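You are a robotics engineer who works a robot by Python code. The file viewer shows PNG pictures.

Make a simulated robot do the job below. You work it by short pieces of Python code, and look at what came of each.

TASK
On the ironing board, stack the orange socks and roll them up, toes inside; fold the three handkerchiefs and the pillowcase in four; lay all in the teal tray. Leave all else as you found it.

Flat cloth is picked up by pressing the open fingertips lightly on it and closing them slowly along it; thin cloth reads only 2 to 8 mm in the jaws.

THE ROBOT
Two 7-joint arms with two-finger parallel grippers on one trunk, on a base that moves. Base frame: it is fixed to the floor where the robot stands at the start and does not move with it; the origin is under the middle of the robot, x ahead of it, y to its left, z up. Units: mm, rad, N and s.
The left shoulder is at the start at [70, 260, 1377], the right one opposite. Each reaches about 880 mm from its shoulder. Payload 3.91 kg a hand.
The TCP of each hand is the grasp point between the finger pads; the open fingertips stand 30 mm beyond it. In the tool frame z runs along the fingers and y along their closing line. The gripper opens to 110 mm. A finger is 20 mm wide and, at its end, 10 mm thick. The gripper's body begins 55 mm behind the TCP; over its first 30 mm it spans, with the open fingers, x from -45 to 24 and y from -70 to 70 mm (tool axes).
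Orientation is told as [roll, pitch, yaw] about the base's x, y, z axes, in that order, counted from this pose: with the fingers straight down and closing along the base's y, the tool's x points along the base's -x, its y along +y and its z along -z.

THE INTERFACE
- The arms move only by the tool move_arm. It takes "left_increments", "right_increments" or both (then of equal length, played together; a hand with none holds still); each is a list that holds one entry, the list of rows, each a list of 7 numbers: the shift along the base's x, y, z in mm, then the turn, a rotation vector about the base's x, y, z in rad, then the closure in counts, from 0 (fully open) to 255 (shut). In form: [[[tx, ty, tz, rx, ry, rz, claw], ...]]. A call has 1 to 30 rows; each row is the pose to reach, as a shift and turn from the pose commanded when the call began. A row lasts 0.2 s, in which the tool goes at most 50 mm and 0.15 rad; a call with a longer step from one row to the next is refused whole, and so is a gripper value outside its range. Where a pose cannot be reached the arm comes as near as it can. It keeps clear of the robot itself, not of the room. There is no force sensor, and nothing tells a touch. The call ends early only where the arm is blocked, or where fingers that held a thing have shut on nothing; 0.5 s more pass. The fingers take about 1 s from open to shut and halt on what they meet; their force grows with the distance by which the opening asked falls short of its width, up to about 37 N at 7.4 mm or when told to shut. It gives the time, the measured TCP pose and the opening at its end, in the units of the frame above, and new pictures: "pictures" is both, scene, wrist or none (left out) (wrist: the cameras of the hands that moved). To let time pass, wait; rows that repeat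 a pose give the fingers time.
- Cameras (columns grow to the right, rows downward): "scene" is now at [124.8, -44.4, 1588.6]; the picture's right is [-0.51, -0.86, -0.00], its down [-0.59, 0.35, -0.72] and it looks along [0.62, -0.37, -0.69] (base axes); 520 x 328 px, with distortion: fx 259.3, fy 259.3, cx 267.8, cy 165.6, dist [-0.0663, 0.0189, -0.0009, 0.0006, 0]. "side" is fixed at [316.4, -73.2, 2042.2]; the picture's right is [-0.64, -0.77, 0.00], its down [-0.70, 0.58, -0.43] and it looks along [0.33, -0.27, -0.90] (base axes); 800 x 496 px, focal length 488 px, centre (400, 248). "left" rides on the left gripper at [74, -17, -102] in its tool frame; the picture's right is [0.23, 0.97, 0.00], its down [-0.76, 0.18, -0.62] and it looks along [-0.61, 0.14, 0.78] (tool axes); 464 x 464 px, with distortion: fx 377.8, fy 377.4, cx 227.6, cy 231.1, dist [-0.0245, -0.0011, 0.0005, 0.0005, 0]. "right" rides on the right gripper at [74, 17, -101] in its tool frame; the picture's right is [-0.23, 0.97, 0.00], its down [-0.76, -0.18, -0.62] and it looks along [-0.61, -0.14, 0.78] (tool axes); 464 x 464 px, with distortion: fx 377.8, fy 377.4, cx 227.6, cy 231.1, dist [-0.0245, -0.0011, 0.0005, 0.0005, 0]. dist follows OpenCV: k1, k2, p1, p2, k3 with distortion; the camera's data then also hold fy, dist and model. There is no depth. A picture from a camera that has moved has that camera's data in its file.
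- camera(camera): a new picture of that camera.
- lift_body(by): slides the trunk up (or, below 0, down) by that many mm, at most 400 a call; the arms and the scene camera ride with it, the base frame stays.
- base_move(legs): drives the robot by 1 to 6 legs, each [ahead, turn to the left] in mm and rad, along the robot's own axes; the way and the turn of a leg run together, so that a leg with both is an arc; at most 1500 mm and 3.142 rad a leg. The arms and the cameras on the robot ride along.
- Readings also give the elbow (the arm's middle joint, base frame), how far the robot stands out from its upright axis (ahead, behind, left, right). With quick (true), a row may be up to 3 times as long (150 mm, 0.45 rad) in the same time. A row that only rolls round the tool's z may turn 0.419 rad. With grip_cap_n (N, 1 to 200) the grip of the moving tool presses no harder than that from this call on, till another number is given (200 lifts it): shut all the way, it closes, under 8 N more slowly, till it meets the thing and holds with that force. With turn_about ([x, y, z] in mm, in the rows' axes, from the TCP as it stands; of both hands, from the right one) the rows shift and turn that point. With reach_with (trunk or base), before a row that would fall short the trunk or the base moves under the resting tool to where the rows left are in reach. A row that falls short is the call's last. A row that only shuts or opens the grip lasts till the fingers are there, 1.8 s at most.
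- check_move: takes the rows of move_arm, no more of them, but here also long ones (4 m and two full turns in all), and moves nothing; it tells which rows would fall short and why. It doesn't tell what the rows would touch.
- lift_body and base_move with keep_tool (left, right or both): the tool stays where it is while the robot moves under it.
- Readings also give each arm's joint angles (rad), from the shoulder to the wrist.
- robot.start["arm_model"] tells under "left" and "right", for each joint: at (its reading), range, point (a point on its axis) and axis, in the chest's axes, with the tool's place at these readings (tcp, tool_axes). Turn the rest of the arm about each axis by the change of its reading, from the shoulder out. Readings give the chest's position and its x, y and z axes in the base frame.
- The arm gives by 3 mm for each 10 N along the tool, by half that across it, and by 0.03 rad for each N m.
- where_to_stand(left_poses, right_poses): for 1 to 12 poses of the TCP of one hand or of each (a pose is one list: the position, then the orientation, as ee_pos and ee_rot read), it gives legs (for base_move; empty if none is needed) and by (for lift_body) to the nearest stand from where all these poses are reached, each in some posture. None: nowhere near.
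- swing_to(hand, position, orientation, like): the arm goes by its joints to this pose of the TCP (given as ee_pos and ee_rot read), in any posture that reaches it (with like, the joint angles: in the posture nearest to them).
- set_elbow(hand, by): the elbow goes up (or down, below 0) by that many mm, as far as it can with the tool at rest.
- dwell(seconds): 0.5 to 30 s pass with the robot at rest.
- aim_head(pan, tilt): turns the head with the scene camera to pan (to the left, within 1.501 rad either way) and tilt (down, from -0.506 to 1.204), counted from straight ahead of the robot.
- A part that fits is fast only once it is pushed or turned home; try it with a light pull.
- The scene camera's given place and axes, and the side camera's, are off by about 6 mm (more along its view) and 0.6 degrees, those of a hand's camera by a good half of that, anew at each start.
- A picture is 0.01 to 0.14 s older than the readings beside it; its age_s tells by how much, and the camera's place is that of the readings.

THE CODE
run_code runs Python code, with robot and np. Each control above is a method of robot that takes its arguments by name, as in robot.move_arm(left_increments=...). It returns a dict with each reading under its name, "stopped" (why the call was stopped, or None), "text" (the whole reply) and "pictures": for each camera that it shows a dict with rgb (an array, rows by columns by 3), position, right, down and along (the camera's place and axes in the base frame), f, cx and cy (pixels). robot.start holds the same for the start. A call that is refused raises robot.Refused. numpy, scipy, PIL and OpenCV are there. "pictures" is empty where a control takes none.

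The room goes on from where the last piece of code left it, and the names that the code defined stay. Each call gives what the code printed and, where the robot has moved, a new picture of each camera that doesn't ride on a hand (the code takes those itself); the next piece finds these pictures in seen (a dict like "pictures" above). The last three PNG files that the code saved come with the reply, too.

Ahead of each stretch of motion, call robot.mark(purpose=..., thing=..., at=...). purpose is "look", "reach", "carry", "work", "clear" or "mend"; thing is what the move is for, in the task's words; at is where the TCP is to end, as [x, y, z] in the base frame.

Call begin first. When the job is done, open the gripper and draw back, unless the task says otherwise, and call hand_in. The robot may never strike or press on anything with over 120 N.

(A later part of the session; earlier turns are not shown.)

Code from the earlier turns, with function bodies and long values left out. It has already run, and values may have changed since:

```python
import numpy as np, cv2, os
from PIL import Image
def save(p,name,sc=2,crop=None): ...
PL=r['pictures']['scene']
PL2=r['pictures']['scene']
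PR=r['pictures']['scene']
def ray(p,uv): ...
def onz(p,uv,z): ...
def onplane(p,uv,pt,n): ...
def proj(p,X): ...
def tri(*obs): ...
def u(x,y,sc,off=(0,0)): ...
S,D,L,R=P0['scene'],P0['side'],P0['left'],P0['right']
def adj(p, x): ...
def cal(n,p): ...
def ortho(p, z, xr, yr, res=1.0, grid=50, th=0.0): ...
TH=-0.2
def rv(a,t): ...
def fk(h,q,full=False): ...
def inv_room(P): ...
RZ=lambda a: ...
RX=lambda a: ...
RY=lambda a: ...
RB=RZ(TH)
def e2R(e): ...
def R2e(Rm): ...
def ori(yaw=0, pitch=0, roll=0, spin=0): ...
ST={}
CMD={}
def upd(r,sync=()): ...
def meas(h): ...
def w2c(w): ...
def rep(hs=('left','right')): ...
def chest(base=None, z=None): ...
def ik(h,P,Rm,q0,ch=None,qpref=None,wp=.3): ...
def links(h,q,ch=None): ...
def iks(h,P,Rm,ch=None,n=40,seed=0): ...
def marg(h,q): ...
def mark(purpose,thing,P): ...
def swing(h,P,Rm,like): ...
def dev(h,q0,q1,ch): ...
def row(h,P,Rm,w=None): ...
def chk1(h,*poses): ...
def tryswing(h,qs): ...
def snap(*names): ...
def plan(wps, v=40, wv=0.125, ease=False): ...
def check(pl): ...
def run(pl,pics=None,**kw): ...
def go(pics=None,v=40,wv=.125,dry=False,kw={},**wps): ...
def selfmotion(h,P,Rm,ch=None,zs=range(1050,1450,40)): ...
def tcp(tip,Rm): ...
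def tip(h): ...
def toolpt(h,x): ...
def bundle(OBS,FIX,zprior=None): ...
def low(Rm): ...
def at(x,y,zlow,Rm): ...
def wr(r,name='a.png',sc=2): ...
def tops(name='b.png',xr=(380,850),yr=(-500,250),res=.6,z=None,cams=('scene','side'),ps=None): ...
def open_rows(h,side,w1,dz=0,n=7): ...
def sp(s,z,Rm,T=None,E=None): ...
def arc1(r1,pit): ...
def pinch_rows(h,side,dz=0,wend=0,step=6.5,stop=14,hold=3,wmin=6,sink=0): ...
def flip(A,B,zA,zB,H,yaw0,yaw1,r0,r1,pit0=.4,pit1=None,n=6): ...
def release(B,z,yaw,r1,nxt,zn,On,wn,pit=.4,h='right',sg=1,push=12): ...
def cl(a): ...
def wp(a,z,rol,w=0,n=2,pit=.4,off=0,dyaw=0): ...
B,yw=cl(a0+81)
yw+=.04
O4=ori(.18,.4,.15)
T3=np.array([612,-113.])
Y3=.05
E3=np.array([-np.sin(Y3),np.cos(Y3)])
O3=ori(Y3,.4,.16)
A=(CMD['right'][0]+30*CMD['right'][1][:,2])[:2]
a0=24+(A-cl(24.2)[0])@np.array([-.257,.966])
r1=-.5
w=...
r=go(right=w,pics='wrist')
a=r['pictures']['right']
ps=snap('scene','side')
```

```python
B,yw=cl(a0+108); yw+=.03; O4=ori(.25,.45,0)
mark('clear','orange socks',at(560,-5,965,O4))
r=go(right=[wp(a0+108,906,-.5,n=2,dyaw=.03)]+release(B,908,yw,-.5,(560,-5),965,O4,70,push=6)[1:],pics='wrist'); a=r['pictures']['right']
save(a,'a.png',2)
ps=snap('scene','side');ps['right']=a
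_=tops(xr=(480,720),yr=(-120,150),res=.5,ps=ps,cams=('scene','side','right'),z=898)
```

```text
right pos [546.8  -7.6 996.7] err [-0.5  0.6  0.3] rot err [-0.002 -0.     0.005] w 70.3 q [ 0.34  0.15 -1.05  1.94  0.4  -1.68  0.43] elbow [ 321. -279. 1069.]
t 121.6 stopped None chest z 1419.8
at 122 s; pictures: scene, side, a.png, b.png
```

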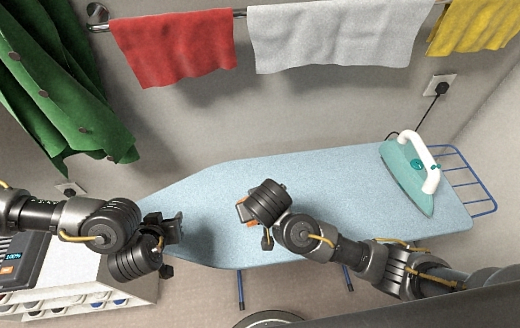

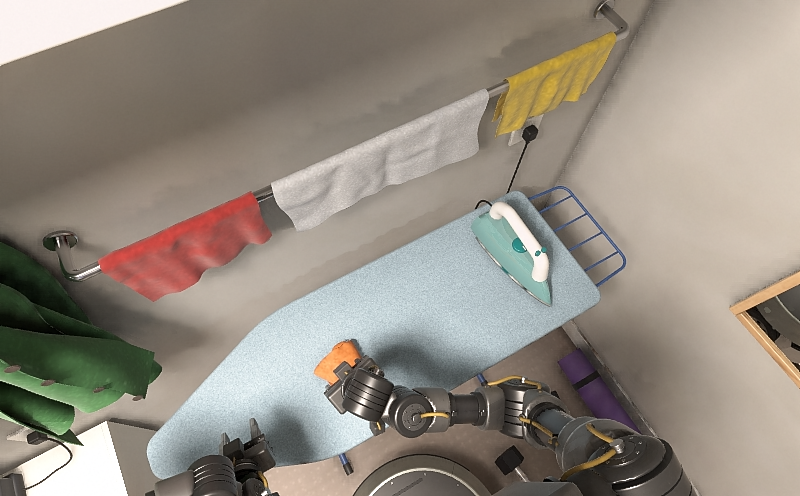

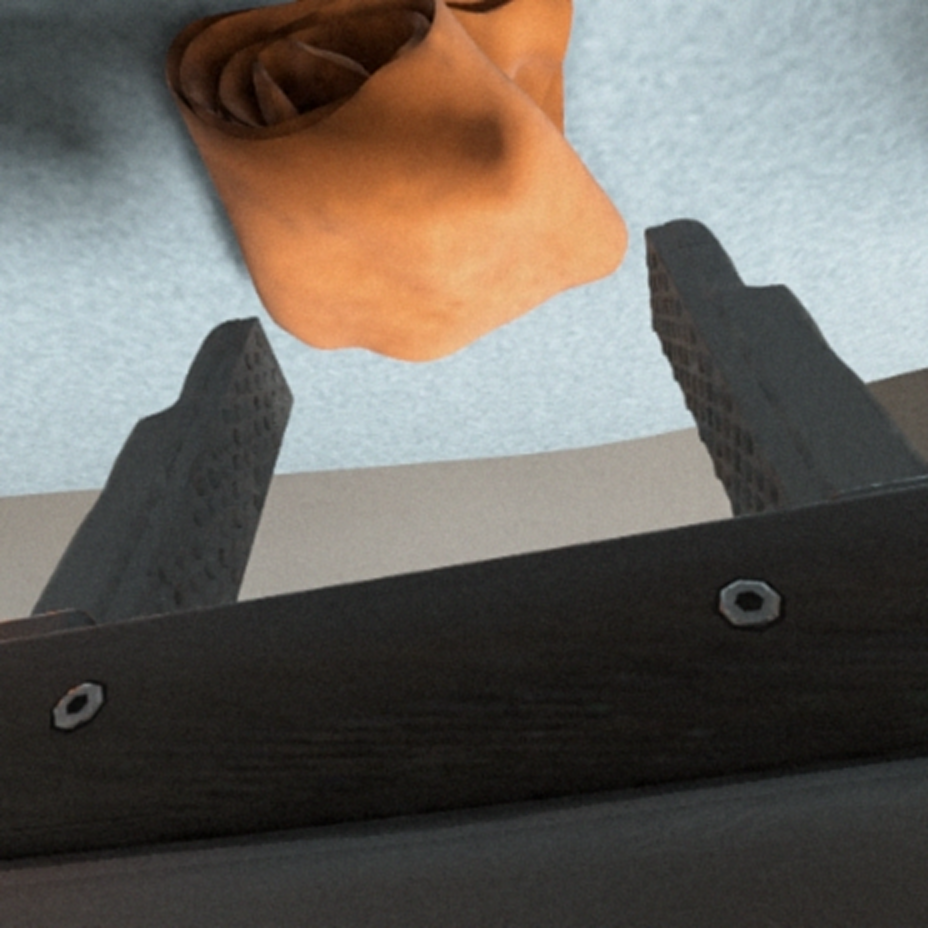

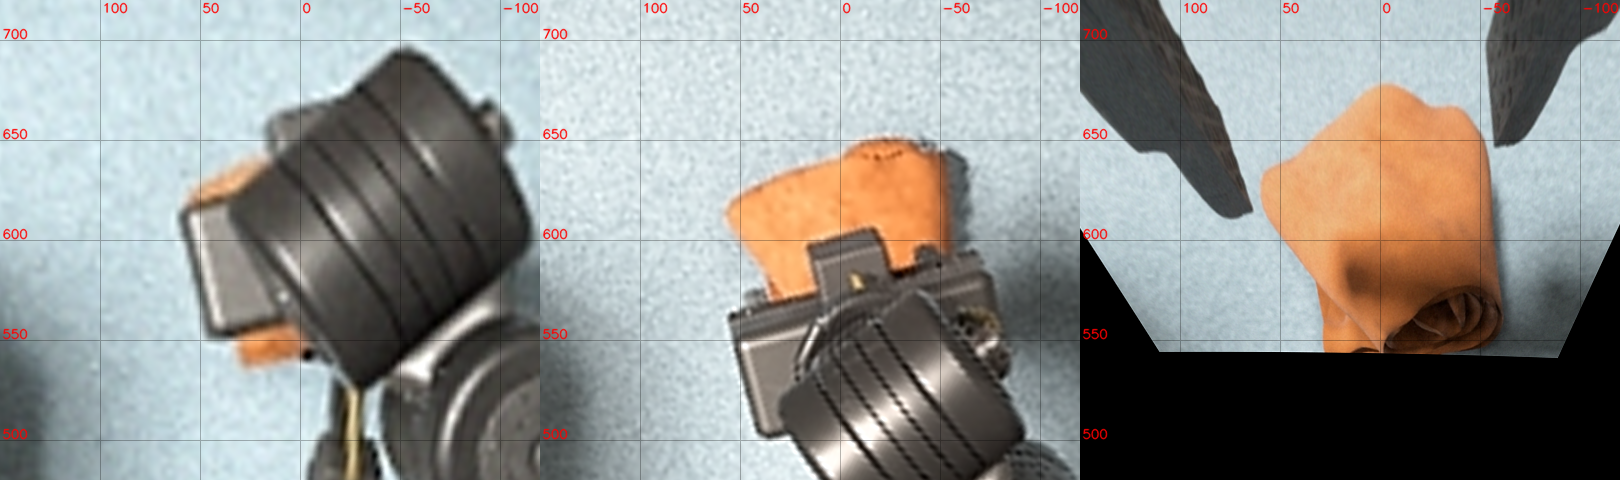

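```python
def front(p,x,yr,zr,res=1.0,grid=50):
    # view onto the upright plane x'=x of the room frame
    A=RB@np.array([[0,0,-1],[0,1,0],[1,0,0.]])  # columns: plane's up(z), left(y), normal(-x)
    q=dict(p); 
    for k in ('position','right','down','along'): q[k]=A.T@np.array(p[k])
    return ortho(q,-x,zr,yr,res,grid,0)
ps=snap('scene','side')
Image.fromarray(np.vstack([front(cal('scene',ps['scene']),776,(-800,330),(1150,1450),.75),front(cal('side',ps['side']),776,(-800,330),(1150,1450),.75),front(cal('scene',S),776,(-800,330),(1150,1450),.75)])).save('a.png')
save(ps['side'],'b.png',5,(440,10,680,170))
save(PR,'c.png',6,(0,60,160,200))
```

```text
at 122 s; pictures: a.png, b.png, c.png
```

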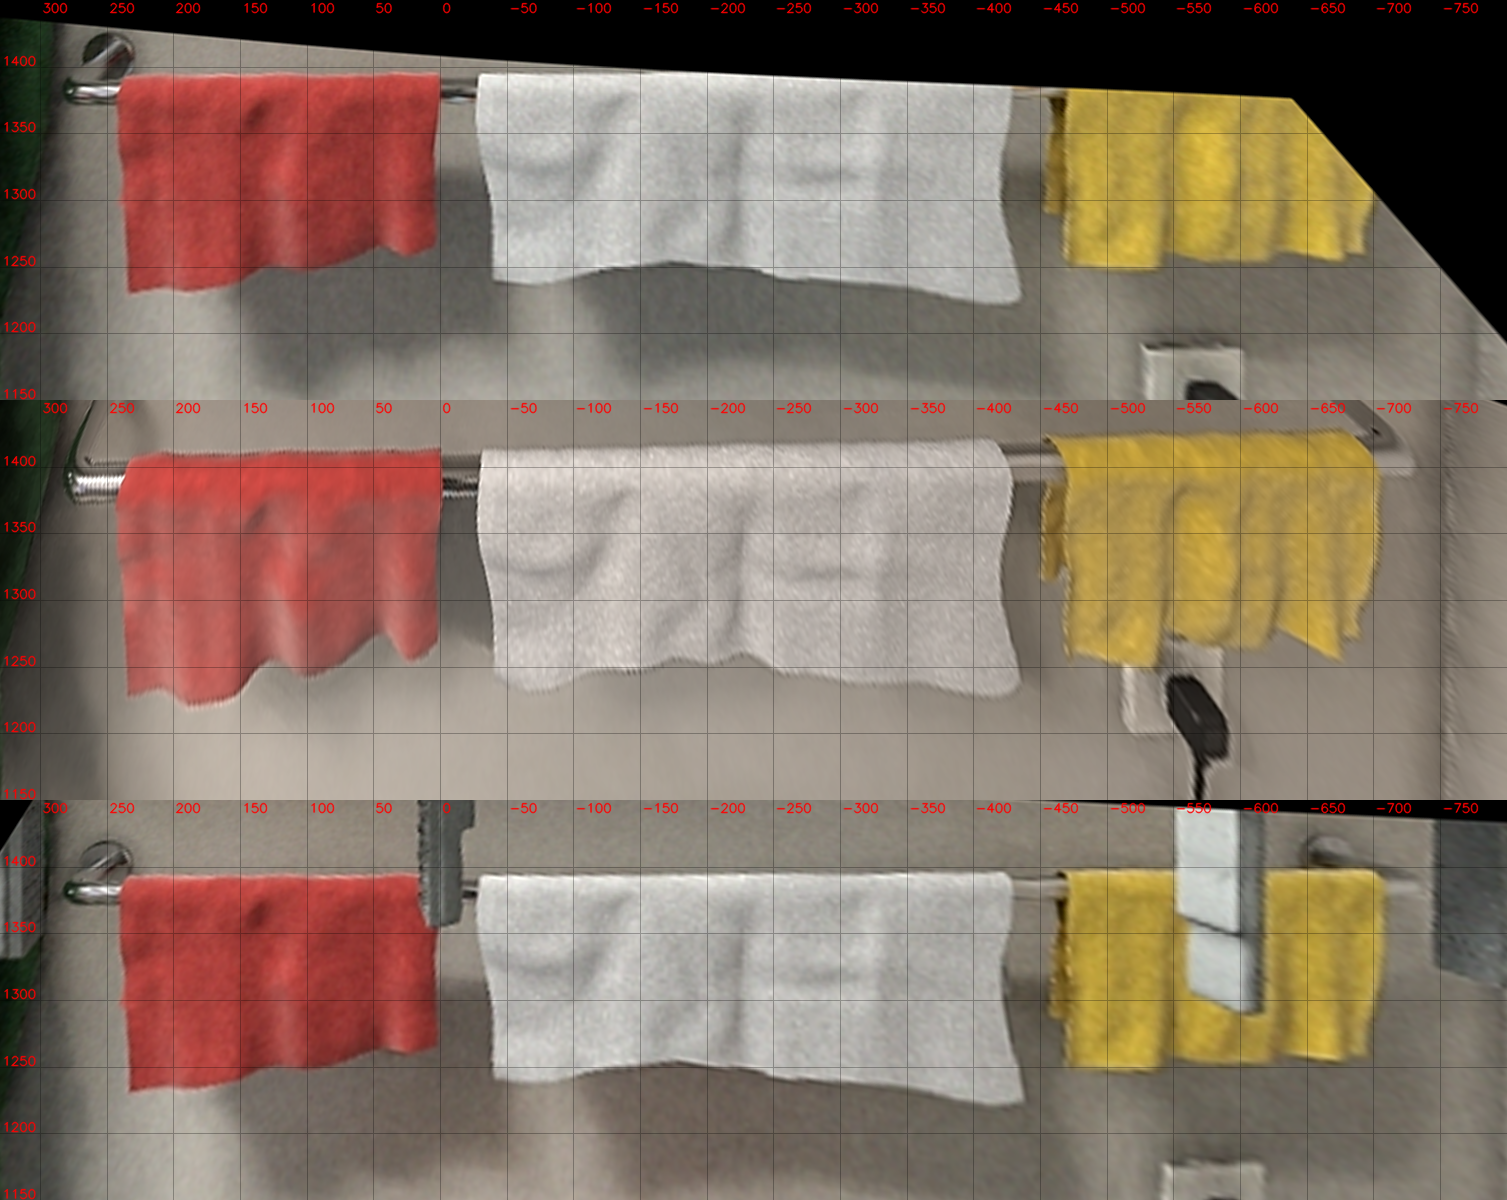

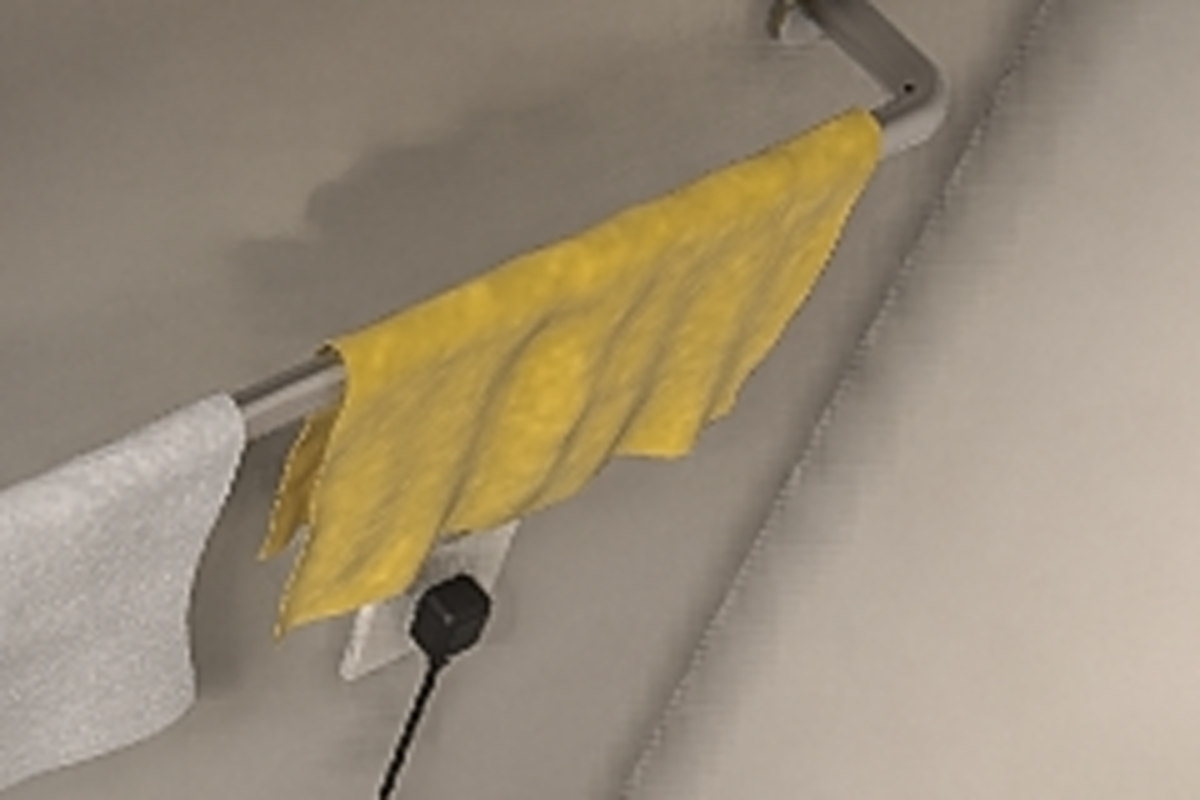

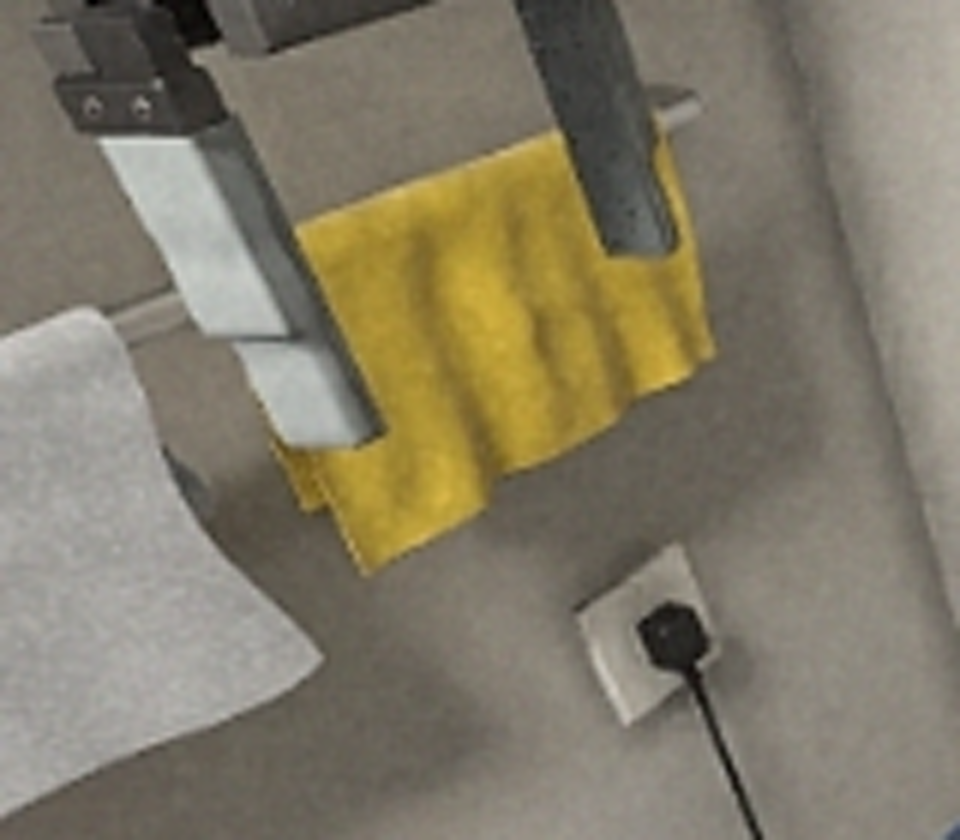

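```python
mark('look','teal tray and third handkerchief',(-150,300,1000))
r=upd(robot.base_move(legs=[[0,2.15]]),('left','right')); print(r['stopped'],ST['robot x, y, heading'],ST['stands out'])
r=upd(robot.aim_head(pan=0.8,tilt=0.72))
PB=r['pictures']['scene']; save(PB,'a.png',3)
rep()
```

```text
None [107.6, -9.2, 1.948] [470.0, 280.0, 530.0, 360.0]
left pos [-308.2  258.   999.5] err [0.1 0.3 0. ] rot err [0. 0. 0.] w 49.6 q [ 1.17  0.61 -2.03  2.2  -0.92 -1.46  2.87] elbow [-471.   73. 1280.]
right pos [-111.2  392.4  996.2] err [0.3 0.3 0. ] rot err [ 0.    -0.    -0.002] w 70.3 q [ 0.34  0.15 -1.05  1.94  0.4  -1.68  0.44] elbow [ 239.  347. 1069.]
t 128.9 stopped None chest z 1419.7
at 129 s; pictures: scene, side, a.png
```

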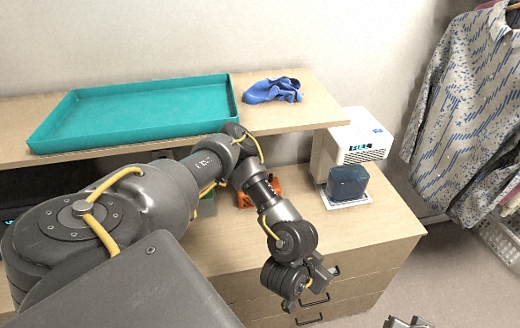

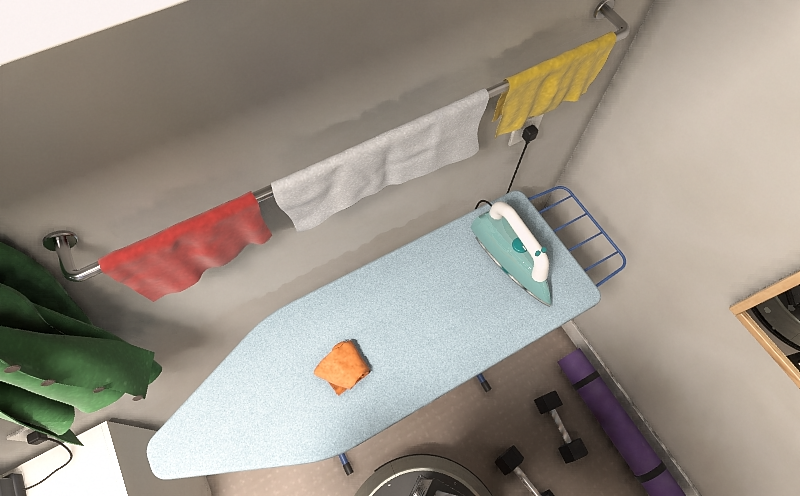

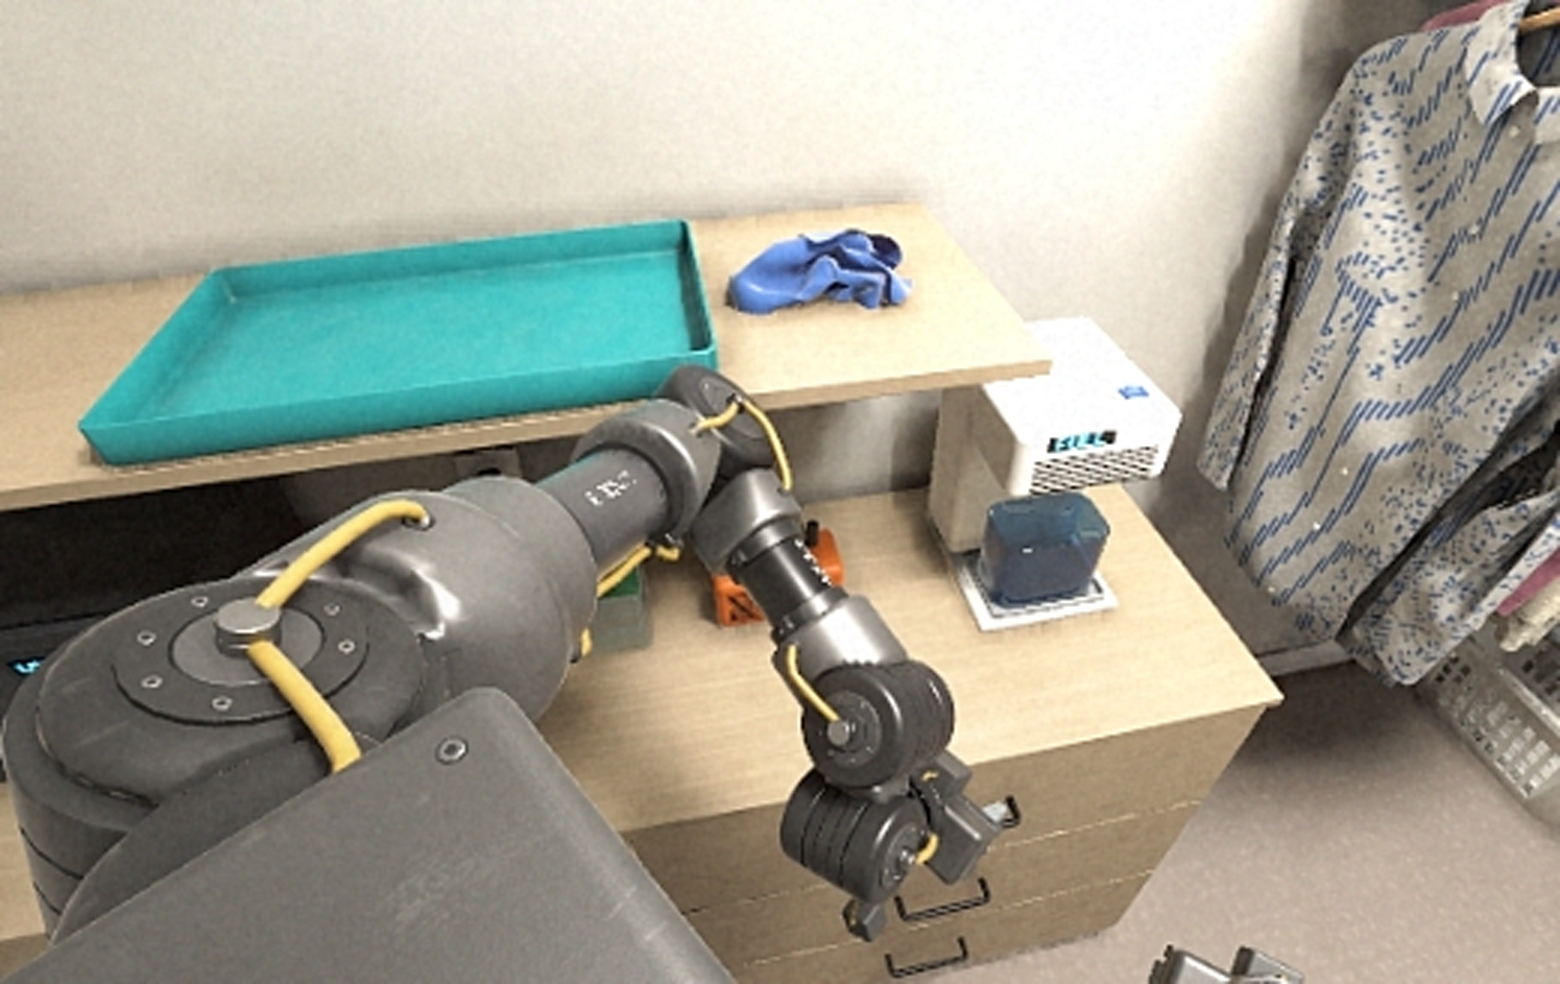

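```python
pb=cal('scene',PB)
def rm(X): return (RB.T@X).round(0)
def onx(p,uv,x): return onplane(p,uv,RB@[x,0,0],RB@[1,0,0])
print('dresser corner',rm(tri((pb,u(1283,697,3)),(cal('scene',PL2),u(533,560,3)),(cal('scene',PL),u(277,797,3)))[0]),tri((pb,u(1283,697,3)),(cal('scene',PL2),u(533,560,3)),(cal('scene',PL),u(277,797,3)))[1])
print('dehum button',rm(tri((pb,u(1133,393,3)),(cal('scene',PL2),u(162,440,3)))[0]))
print('dehum tray corner',rm(tri((pb,u(1117,604,3)),(cal('scene',PL2),u(360,618,3)))[0]))
for z in (830,845,860): print(z,'dresser back',rm(onz(pb,u(900,492,3),z)),rm(onz(pb,u(1100,465,3),z)),'front',rm(onz(pb,u(640,830,3),z)),rm(onz(pb,u(1283,697,3),z)))
for x in (-870,-900):
    X=onx(pb,u(920,203,3),x); z=X[2]; print('wall',x,'shelf back',rm(X),rm(onz(pb,u(5,296,3),z)),'front',rm(onz(pb,u(1050,362,3),z)),rm(onz(pb,u(5,493,3),z)))
    print('  tray base',rm(onz(pb,u(108,462,3),z)),rm(onz(pb,u(716,372,3),z)),'rim',[rm(onz(pb,u(*q,3),z+35)) for q in ((80,428),(716,348),(690,219),(215,269))],'cloth',rm(onz(pb,u(820,275,3),z+15)))
_=tops(xr=(480,720),yr=(-120,150),res=.3,cams=('side',),z=900)
```

```text
dresser corner [-431.  744.  823.] [1.2, 1.5, 0.3]
dehum button [-662.  572. 1142.]
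dehum tray corner [-613.  614.  825.]
830 dresser back [-892.  384.  830.] [-892.  726.  830.] front [-415.  -38.  830.] [-427.  740.  830.]
845 dresser back [-875.  378.  845.] [-875.  714.  845.] front [-408.  -36.  845.] [-420.  727.  845.]
860 dresser back [-859.  372.  860.] [-859.  702.  860.] front [-400.  -34.  860.] [-412.  715.  860.]
wall -870 shelf back [-870.  368. 1297.] [-856. -610. 1297.] front [-511.  368. 1297.] [-502. -415. 1297.]
  tray base [-525. -356. 1297.] [-550.   98. 1297.] rim [array([-519., -352., 1332.]), array([-528.,   99., 1332.]), array([-788.,   98., 1332.]), array([-781., -357., 1332.])] cloth [-675.  209. 1312.]
wall -900 shelf back [-900.  379. 1285.] [-886. -634. 1285.] front [-529.  379. 1285.] [-519. -432. 1285.]
  tray base [-543. -371. 1285.] [-569.   99. 1285.] rim [array([-539., -369., 1320.]), array([-548.,  100., 1320.]), array([-818.,   99., 1320.]), array([-811., -374., 1320.])] cloth [-700.  214. 1300.]
at 129 s; pictures: b.png
```

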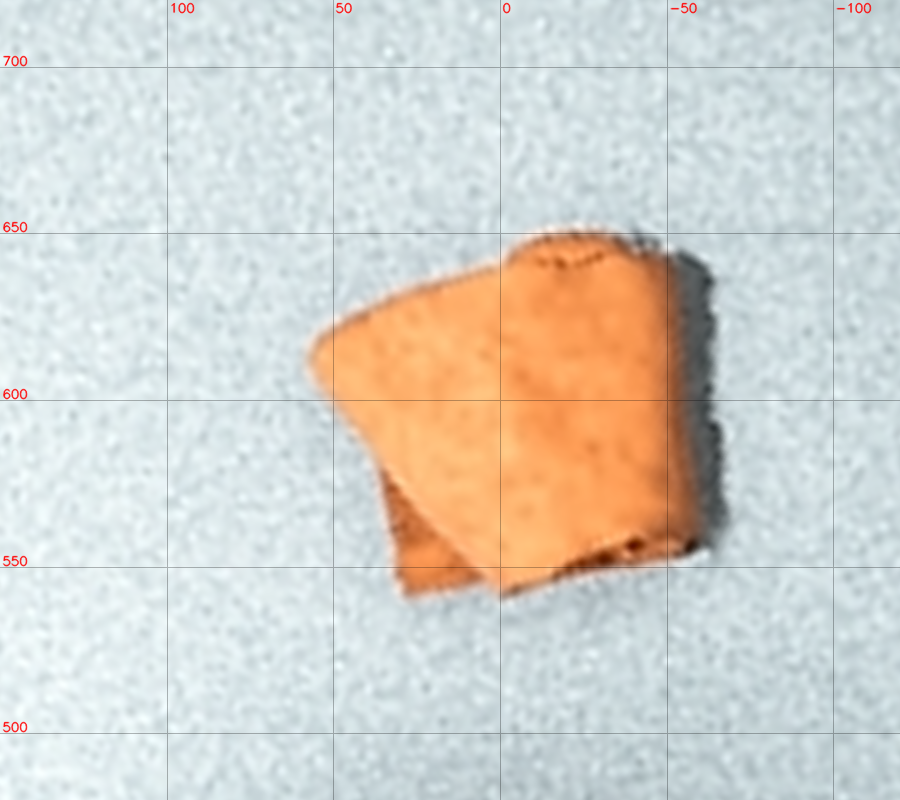

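```python
save(PB,'a.png',10,(225,60,325,120))
print(chest()[0],ST['robot x, y, heading'][2]-TH)
for hd in (2.148,1.95,2.4):
  ch=chest((108,12,hd),1420)
  for pit in (.45,.65):
    for yaw in (2.7,3.1):
      o=ori(yaw,pit); P=tcp((-690,214,1295),o)
      for q in iks('left',P,o,ch,12)[:3]: print(hd,pit,yaw,q.round(2),round(marg('left',q),2),links('left',q,ch)[1:4].round(0).tolist())
```

```text
[ 107.2829   12.3602 1419.7   ] 2.148
2.148 0.45 2.7 [ 2.06 -0.05  1.86  1.52  1.06  0.13 -2.57] 0.36 [[-343.0, 205.0, 1592.0], [-569.0, 150.0, 1558.0], [-603.0, 173.0, 1493.0]]
2.148 0.45 2.7 [-0.73  2.29  0.57  1.52 -1.07  0.13  2.68] 0.27 [[-483.0, -57.0, 1598.0], [-564.0, 159.0, 1558.0], [-604.0, 173.0, 1493.0]]
2.148 0.45 2.7 [ 2.24  0.95 -2.2   1.47 -1.3  -0.    2.57] 0.17 [[-503.0, -65.0, 1555.0], [-573.0, 159.0, 1563.0], [-604.0, 173.0, 1493.0]]
2.148 0.45 3.1 [ 2.04 -0.12  1.89  1.49  0.92  0.28 -2.14] 0.28 [[-322.0, 223.0, 1585.0], [-553.0, 190.0, 1555.0], [-594.0, 210.0, 1493.0]]
2.148 0.45 3.1 [-0.92  2.34  0.87  1.39 -1.38  0.02  2.99] 0.01 [[-491.0, -15.0, 1572.0], [-560.0, 209.0, 1562.0], [-594.0, 210.0, 1493.0]]
2.148 0.65 2.7 [ 2.01 -0.14  1.81  1.73  1.01 -0.16 -2.64] 0.26 [[-318.0, 230.0, 1576.0], [-533.0, 146.0, 1538.0], [-570.0, 157.0, 1470.0]]
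2.148 0.65 2.7 [-0.7   2.21  0.58  1.73 -1.03 -0.17  2.77] 0.23 [[-489.0, -86.0, 1587.0], [-539.0, 137.0, 1538.0], [-570.0, 157.0, 1470.0]]
2.148 0.65 2.7 [ 2.21  1.06 -2.1   1.69 -1.28 -0.29  2.67] 0.18 [[-511.0, -96.0, 1531.0], [-547.0, 136.0, 1541.0], [-570.0, 157.0, 1470.0]]
2.148 0.65 3.1 [ 2.04 -0.24  1.93  1.69  0.7   0.07 -2.2 ] 0.17 [[-283.0, 246.0, 1579.0], [-508.0, 202.0, 1530.0], [-557.0, 208.0, 1470.0]]
2.148 0.65 3.1 [ 1.8  -0.27  1.53  1.64  1.07 -0.06 -2.04] 0.13 [[-287.0, 271.0, 1507.0], [-512.0, 211.0, 1533.0], [-557.0, 208.0, 1470.0]]
2.148 0.65 3.1 [-0.74  2.49  0.41  1.64 -1.06 -0.05 -2.99] 0.01 [[-457.0, 1.0, 1629.0], [-513.0, 207.0, 1534.0], [-557.0, 208.0, 1470.0]]
1.95 0.45 2.7 [-0.29  2.11  0.12  1.68 -1.07  0.09  2.68] 0.32 [[-491.0, -59.0, 1601.0], [-567.0, 159.0, 1560.0], [-604.0, 173.0, 1493.0]]
1.95 0.45 2.7 [ 2.11  0.15  1.73  1.69  1.07  0.09 -2.75] 0.25 [[-358.0, 245.0, 1607.0], [-569.0, 154.0, 1560.0], [-603.0, 173.0, 1493.0]]
1.95 0.45 2.7 [ 2.6   1.25 -2.43  1.62 -1.46 -0.1   2.56] 0.01 [[-521.0, -66.0, 1526.0], [-580.0, 158.0, 1565.0], [-604.0, 173.0, 1493.0]]
1.95 0.45 3.1 [ 2.08  0.06  1.75  1.67  0.93  0.2  -2.3 ] 0.47 [[-333.0, 268.0, 1597.0], [-553.0, 197.0, 1557.0], [-594.0, 210.0, 1493.0]]
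1.95 0.45 3.1 [-0.44  2.48 -0.2   1.69 -0.73  0.26 -2.99] 0.01 [[-436.0, 37.0, 1674.0], [-544.0, 205.0, 1552.0], [-594.0, 210.0, 1493.0]]
1.95 0.65 2.7 [-0.17  2.03  0.07  1.87 -1.06 -0.2   2.75] 0.25 [[-496.0, -88.0, 1583.0], [-541.0, 137.0, 1539.0], [-570.0, 157.0, 1470.0]]
1.95 0.65 2.7 [ 2.06  0.09  1.7   1.87  1.05 -0.2  -2.84] 0.17 [[-342.0, 265.0, 1593.0], [-537.0, 147.0, 1540.0], [-570.0, 157.0, 1470.0]]
1.95 0.65 2.7 [ 2.63  1.37 -2.39  1.82 -1.46 -0.35  2.65] 0.01 [[-525.0, -93.0, 1494.0], [-552.0, 135.0, 1542.0], [-570.0, 157.0, 1470.0]]
1.95 0.65 3.1 [ 1.99 -0.05  1.71  1.84  0.84 -0.05 -2.31] 0.35 [[-299.0, 300.0, 1570.0], [-512.0, 210.0, 1533.0], [-557.0, 208.0, 1470.0]]
1.95 0.65 3.1 [-0.43  2.35  0.02  1.82 -1.01 -0.1  -2.95] 0.05 [[-462.0, 10.0, 1648.0], [-516.0, 208.0, 1536.0], [-557.0, 208.0, 1470.0]]
2.4 0.45 2.7 [ 2.03  0.54 -2.06  1.15 -1.22  0.11  2.48] 0.25 [[-464.0, -50.0, 1557.0], [-566.0, 161.0, 1560.0], [-604.0, 173.0, 1493.0]]
2.4 0.45 2.7 [ 2.01 -0.22  2.01  1.2   1.05  0.23 -2.33] 0.18 [[-336.0, 141.0, 1569.0], [-569.0, 143.0, 1556.0], [-603.0, 173.0, 1493.0]]
2.4 0.45 3.1 [ 2.   -0.27  2.02  1.14  0.96  0.41 -1.9 ] 0.13 [[-323.0, 154.0, 1562.0], [-556.0, 179.0, 1553.0], [-594.0, 210.0, 1493.0]]
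2.4 0.65 2.7 [ 1.99  0.67 -1.94  1.41 -1.18 -0.22  2.58] 0.28 [[-478.0, -91.0, 1538.0], [-542.0, 134.0, 1539.0], [-570.0, 157.0, 1470.0]]
2.4 0.65 2.7 [ 0.97  0.19  0.04  1.55 -0.03 -1.88  0.17] 0.12 [[-408.0, 31.0, 1236.0], [-536.0, 127.0, 1407.0], [-570.0, 157.0, 1470.0]]
2.4 0.65 2.7 [ 1.    0.29 -0.21  1.52  0.52 -1.9  -0.16] 0.11 [[-426.0, 10.0, 1247.0], [-526.0, 149.0, 1406.0], [-570.0, 157.0, 1470.0]]
2.4 0.65 3.1 [ 1.04  0.28 -0.21  1.45 -0.16 -1.95  0.79] 0.06 [[-429.0, 19.0, 1261.0], [-536.0, 156.0, 1417.0], [-557.0, 208.0, 1470.0]]
2.4 0.65 3.1 [ 1.08  0.36 -0.47  1.44  0.38 -1.96  0.46] 0.05 [[-444.0, 1.0, 1275.0], [-525.0, 175.0, 1408.0], [-557.0, 208.0, 1470.0]]
2.4 0.65 3.1 [ 2.09 -0.38  2.23  1.42  0.54  0.26 -2.12] 0.02 [[-278.0, 172.0, 1581.0], [-504.0, 189.0, 1523.0], [-557.0, 208.0, 1470.0]]
at 129 s; pictures: a.png
```

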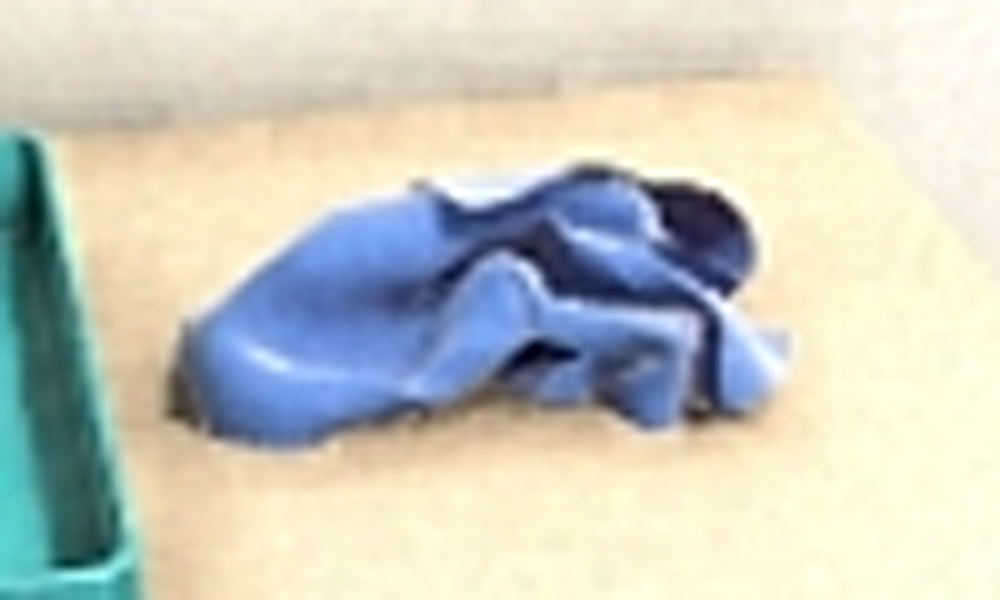

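```python
ch=chest(); q0=np.array(ST['left_joint angles'])
for P,yaw,pit in (((-390,300,1390),2.45,1.15),((-380,330,1390),2.3,1.15),((-400,280,1400),2.3,1.3)):
    q,e=ik('left',P,ori(yaw,pit),np.array([.6,.2,-.2,2,0,-1.5,0.3]),ch,wp=.6)
    print(P,q.round(2),e,dev('left',q0,q,ch))
    for t in np.linspace(0,1,7): print('  ',links('left',q0+(q-q0)*t,ch)[1:].round(0).tolist())
```

```text
(-390, 300, 1390) [ 0.75 -0.39  0.42  2.5  -1.02 -2.    0.51] 25.71510374553859 (np.float64(264.6787023304097), np.float64(-161.42647810835194))
   [[-472.0, 71.0, 1280.0], [-279.0, 169.0, 1191.0], [-236.0, 142.0, 1132.0], [-310.0, 257.0, 1000.0]]
   [[-433.0, 121.0, 1258.0], [-224.0, 225.0, 1260.0], [-167.0, 214.0, 1208.0], [-214.0, 374.0, 1117.0]]
   [[-389.0, 161.0, 1238.0], [-195.0, 248.0, 1336.0], [-125.0, 250.0, 1303.0], [-164.0, 431.0, 1260.0]]
   [[-341.0, 190.0, 1221.0], [-200.0, 246.0, 1399.0], [-123.0, 256.0, 1392.0], [-178.0, 438.0, 1389.0]]
   [[-291.0, 209.0, 1206.0], [-231.0, 228.0, 1431.0], [-158.0, 243.0, 1455.0], [-246.0, 411.0, 1463.0]]
   [[-238.0, 219.0, 1192.0], [-270.0, 201.0, 1423.0], [-215.0, 219.0, 1474.0], [-336.0, 365.0, 1459.0]]
   [[-182.0, 222.0, 1181.0], [-297.0, 170.0, 1378.0], [-270.0, 191.0, 1447.0], [-403.0, 308.0, 1378.0]]
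(-380, 330, 1390) [ 0.75 -0.39  0.33  2.46 -0.84 -2.    0.37] 11.002988143515674 (np.float64(246.17331396263717), np.float64(-157.17872152085175))
   [[-472.0, 71.0, 1280.0], [-279.0, 169.0, 1191.0], [-236.0, 142.0, 1132.0], [-310.0, 257.0, 1000.0]]
   [[-433.0, 121.0, 1257.0], [-223.0, 225.0, 1256.0], [-166.0, 214.0, 1205.0], [-214.0, 373.0, 1112.0]]
   [[-388.0, 160.0, 1237.0], [-193.0, 250.0, 1329.0], [-121.0, 252.0, 1298.0], [-161.0, 431.0, 1251.0]]
   [[-340.0, 189.0, 1220.0], [-193.0, 251.0, 1392.0], [-116.0, 260.0, 1390.0], [-169.0, 443.0, 1377.0]]
   [[-289.0, 209.0, 1204.0], [-221.0, 237.0, 1427.0], [-150.0, 250.0, 1456.0], [-231.0, 422.0, 1453.0]]
   [[-235.0, 220.0, 1191.0], [-260.0, 214.0, 1424.0], [-209.0, 228.0, 1481.0], [-316.0, 382.0, 1456.0]]
   [[-179.0, 223.0, 1181.0], [-290.0, 187.0, 1384.0], [-268.0, 200.0, 1458.0], [-384.0, 332.0, 1385.0]]
(-400, 280, 1400) [ 0.75  0.35 -0.28  2.5   0.   -1.97  0.46] 29.175434038657396 (np.float64(162.75664342982134), np.float64(-246.74462438217887))
   [[-472.0, 71.0, 1280.0], [-279.0, 169.0, 1191.0], [-236.0, 142.0, 1132.0], [-310.0, 257.0, 1000.0]]
   [[-459.0, 82.0, 1263.0], [-258.0, 197.0, 1232.0], [-197.0, 191.0, 1184.0], [-262.0, 335.0, 1078.0]]
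   [[-446.0, 90.0, 1247.0], [-249.0, 213.0, 1277.0], [-178.0, 225.0, 1249.0], [-247.0, 384.0, 1172.0]]
   [[-434.0, 94.0, 1230.0], [-254.0, 215.0, 1319.0], [-181.0, 239.0, 1319.0], [-262.0, 402.0, 1263.0]]
   [[-421.0, 95.0, 1214.0], [-271.0, 206.0, 1354.0], [-204.0, 235.0, 1382.0], [-303.0, 391.0, 1337.0]]
   [[-409.0, 92.0, 1196.0], [-295.0, 186.0, 1378.0], [-244.0, 211.0, 1431.0], [-357.0, 356.0, 1385.0]]
   [[-396.0, 87.0, 1178.0], [-321.0, 156.0, 1389.0], [-291.0, 170.0, 1459.0], [-414.0, 304.0, 1404.0]]
at 129 s; pictures: none, as the robot has not moved
```

```python
BOX={'shelf':((-900,-700,1262),(-520,385,1288)),'tray':((-820,-375,1285),(-540,102,1325)),'dehum':((-850,380,820),(-620,640,1150))}
def body_pts(h,q,ch):
    c,A=ch; P,Rm,pts,axs=fk(h,q,True); out=[]
    for a,b,rad in ((pts[1],pts[3],58),(pts[3],pts[4],50),(pts[4],pts[5],55),(pts[5],P-85*Rm[:,2],50)):
        for t in np.linspace(0,1,6): out.append(np.r_[A@(a+(b-a)*t)+c,rad])
    for x,rad in (((0,0,25),10),((0,30,25),10),((0,-30,25),10),((-30,55,-70),17),((-30,-55,-70),17),((10,55,-70),17),((10,-55,-70),17),((80,17 if h=='right' else -17,-108),22)):
        out.append(np.r_[A@(P+Rm@np.array(x,float))+c,rad])
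    return np.array(out)
def clear(h,q,ch=None,boxes=None):
    B=body_pts(h,q,chest() if ch is None else ch); res={}
    for n,(lo,hi) in (boxes or BOX).items():
        d=np.linalg.norm(B[:,:3]-np.clip(B[:,:3],lo,hi),axis=1)-B[:,3]; res[n]=int(d.min())
    return res
ch=chest(); HD=2.45; chT=chest((ch[0][0],ch[0][1],HD),1420)
o=ori(2.75,.95); q,e=ik('left',(-615,190,1385),o,np.array([.9,.2,0,1.7,0,-1.7,0.2]),chT,wp=.6); print(q.round(2),e,clear('left',q,chT),dev('left',q0,q,ch))
for t in np.linspace(0,1,9): print('  ',links('left',q0+(q-q0)*t,ch)[[1,4]].round(0).tolist(),clear('left',q0+(q-q0)*t,ch))
QL=q
```

```text
[ 0.93  0.24 -0.18  1.88  0.   -1.89  0.35] 0.006307854087899519 {'shelf': 40, 'tray': 50, 'dehum': 259} (np.float64(172.27916569327985), np.float64(-290.15799487647666))
   [[-472.0, 71.0, 1280.0], [-310.0, 257.0, 1000.0]] {'shelf': -10, 'tray': 10, 'dehum': 291}
   [[-462.0, 87.0, 1273.0], [-293.0, 340.0, 1059.0]] {'shelf': 0, 'tray': 21, 'dehum': 282}
   [[-451.0, 101.0, 1267.0], [-291.0, 404.0, 1130.0]] {'shelf': 10, 'tray': 32, 'dehum': 281}
   [[-441.0, 112.0, 1261.0], [-305.0, 447.0, 1206.0]] {'shelf': 20, 'tray': 44, 'dehum': 271}
   [[-431.0, 123.0, 1255.0], [-334.0, 469.0, 1276.0]] {'shelf': 31, 'tray': 56, 'dehum': 264}
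   [[-421.0, 131.0, 1249.0], [-376.0, 471.0, 1334.0]] {'shelf': 41, 'tray': 69, 'dehum': 261}
   [[-412.0, 137.0, 1242.0], [-427.0, 457.0, 1373.0]] {'shelf': 52, 'tray': 81, 'dehum': 254}
   [[-402.0, 142.0, 1234.0], [-480.0, 431.0, 1390.0]] {'shelf': 63, 'tray': 94, 'dehum': 241}
   [[-392.0, 146.0, 1225.0], [-529.0, 397.0, 1385.0]] {'shelf': 71, 'tray': 107, 'dehum': 217}
at 129 s; pictures: none, as the robot has not moved
```

```python
def swingq(h,q):
    c,A=chest();p,a=fk(h,q); return swing(h,A@p+c,A@a,q)
mark('reach','blue handkerchief',(-680,210,1320))
swingq('left',QL); rep(('left',)); print(clear('left',np.array(ST['left_joint angles'])))
q=np.array(ST['left_joint angles']); print([clear('left',q,chest((107,12,a))) for a in (2.25,2.35,2.45)])
```

```text
left pos [-529.2  397.5 1384.2] err [0. 0. 0.] rot err [0. 0. 0.] w 49.6 q [ 0.93  0.25 -0.18  1.88  0.01 -1.88  0.35] elbow [-391.  146. 1224.]
t 132.3 stopped None chest z 1419.7
{'shelf': 70, 'tray': 106, 'dehum': 215}
[{'shelf': 54, 'tray': 78, 'dehum': 215}, {'shelf': 44, 'tray': 56, 'dehum': 225}, {'shelf': 39, 'tray': 49, 'dehum': 259}]
at 132 s; pictures: scene, side
```

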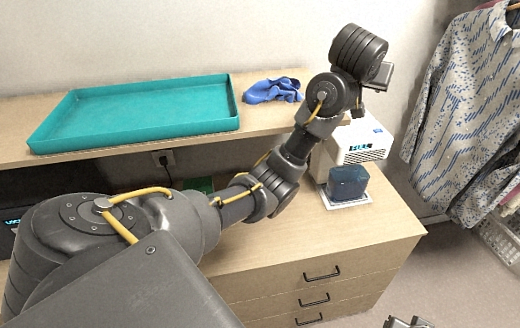

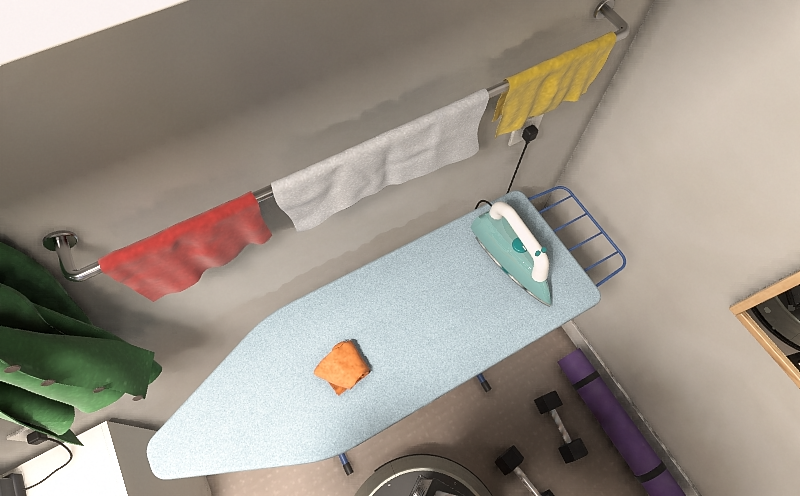

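```python
B1=snap('left','scene')
r=upd(robot.base_move(legs=[[0,0.27]]),('left','right')); print(r['stopped'],chest()[0],ST['robot x, y, heading'][2]-TH); rep(('left',))
B2=snap('left','scene')
save(np.hstack([B1['left']['rgb'],B2['left']['rgb']]),'a.png',2); save(B2['scene'],'b.png',3); save(B1['scene'],'c.png',3)
```

```text
None [ 106.7955   11.2411 1419.7   ] 2.4120000000000004
left pos [-609.8  211.  1384.6] err [0. 0. 0.] rot err [0. 0. 0.] w 49.6 q [ 0.93  0.25 -0.18  1.88  0.   -1.88  0.35] elbow [-409.    6. 1224.]
t 134.0 stopped None chest z 1419.7
at 134 s; pictures: scene, side, a.png, b.png, c.png
```

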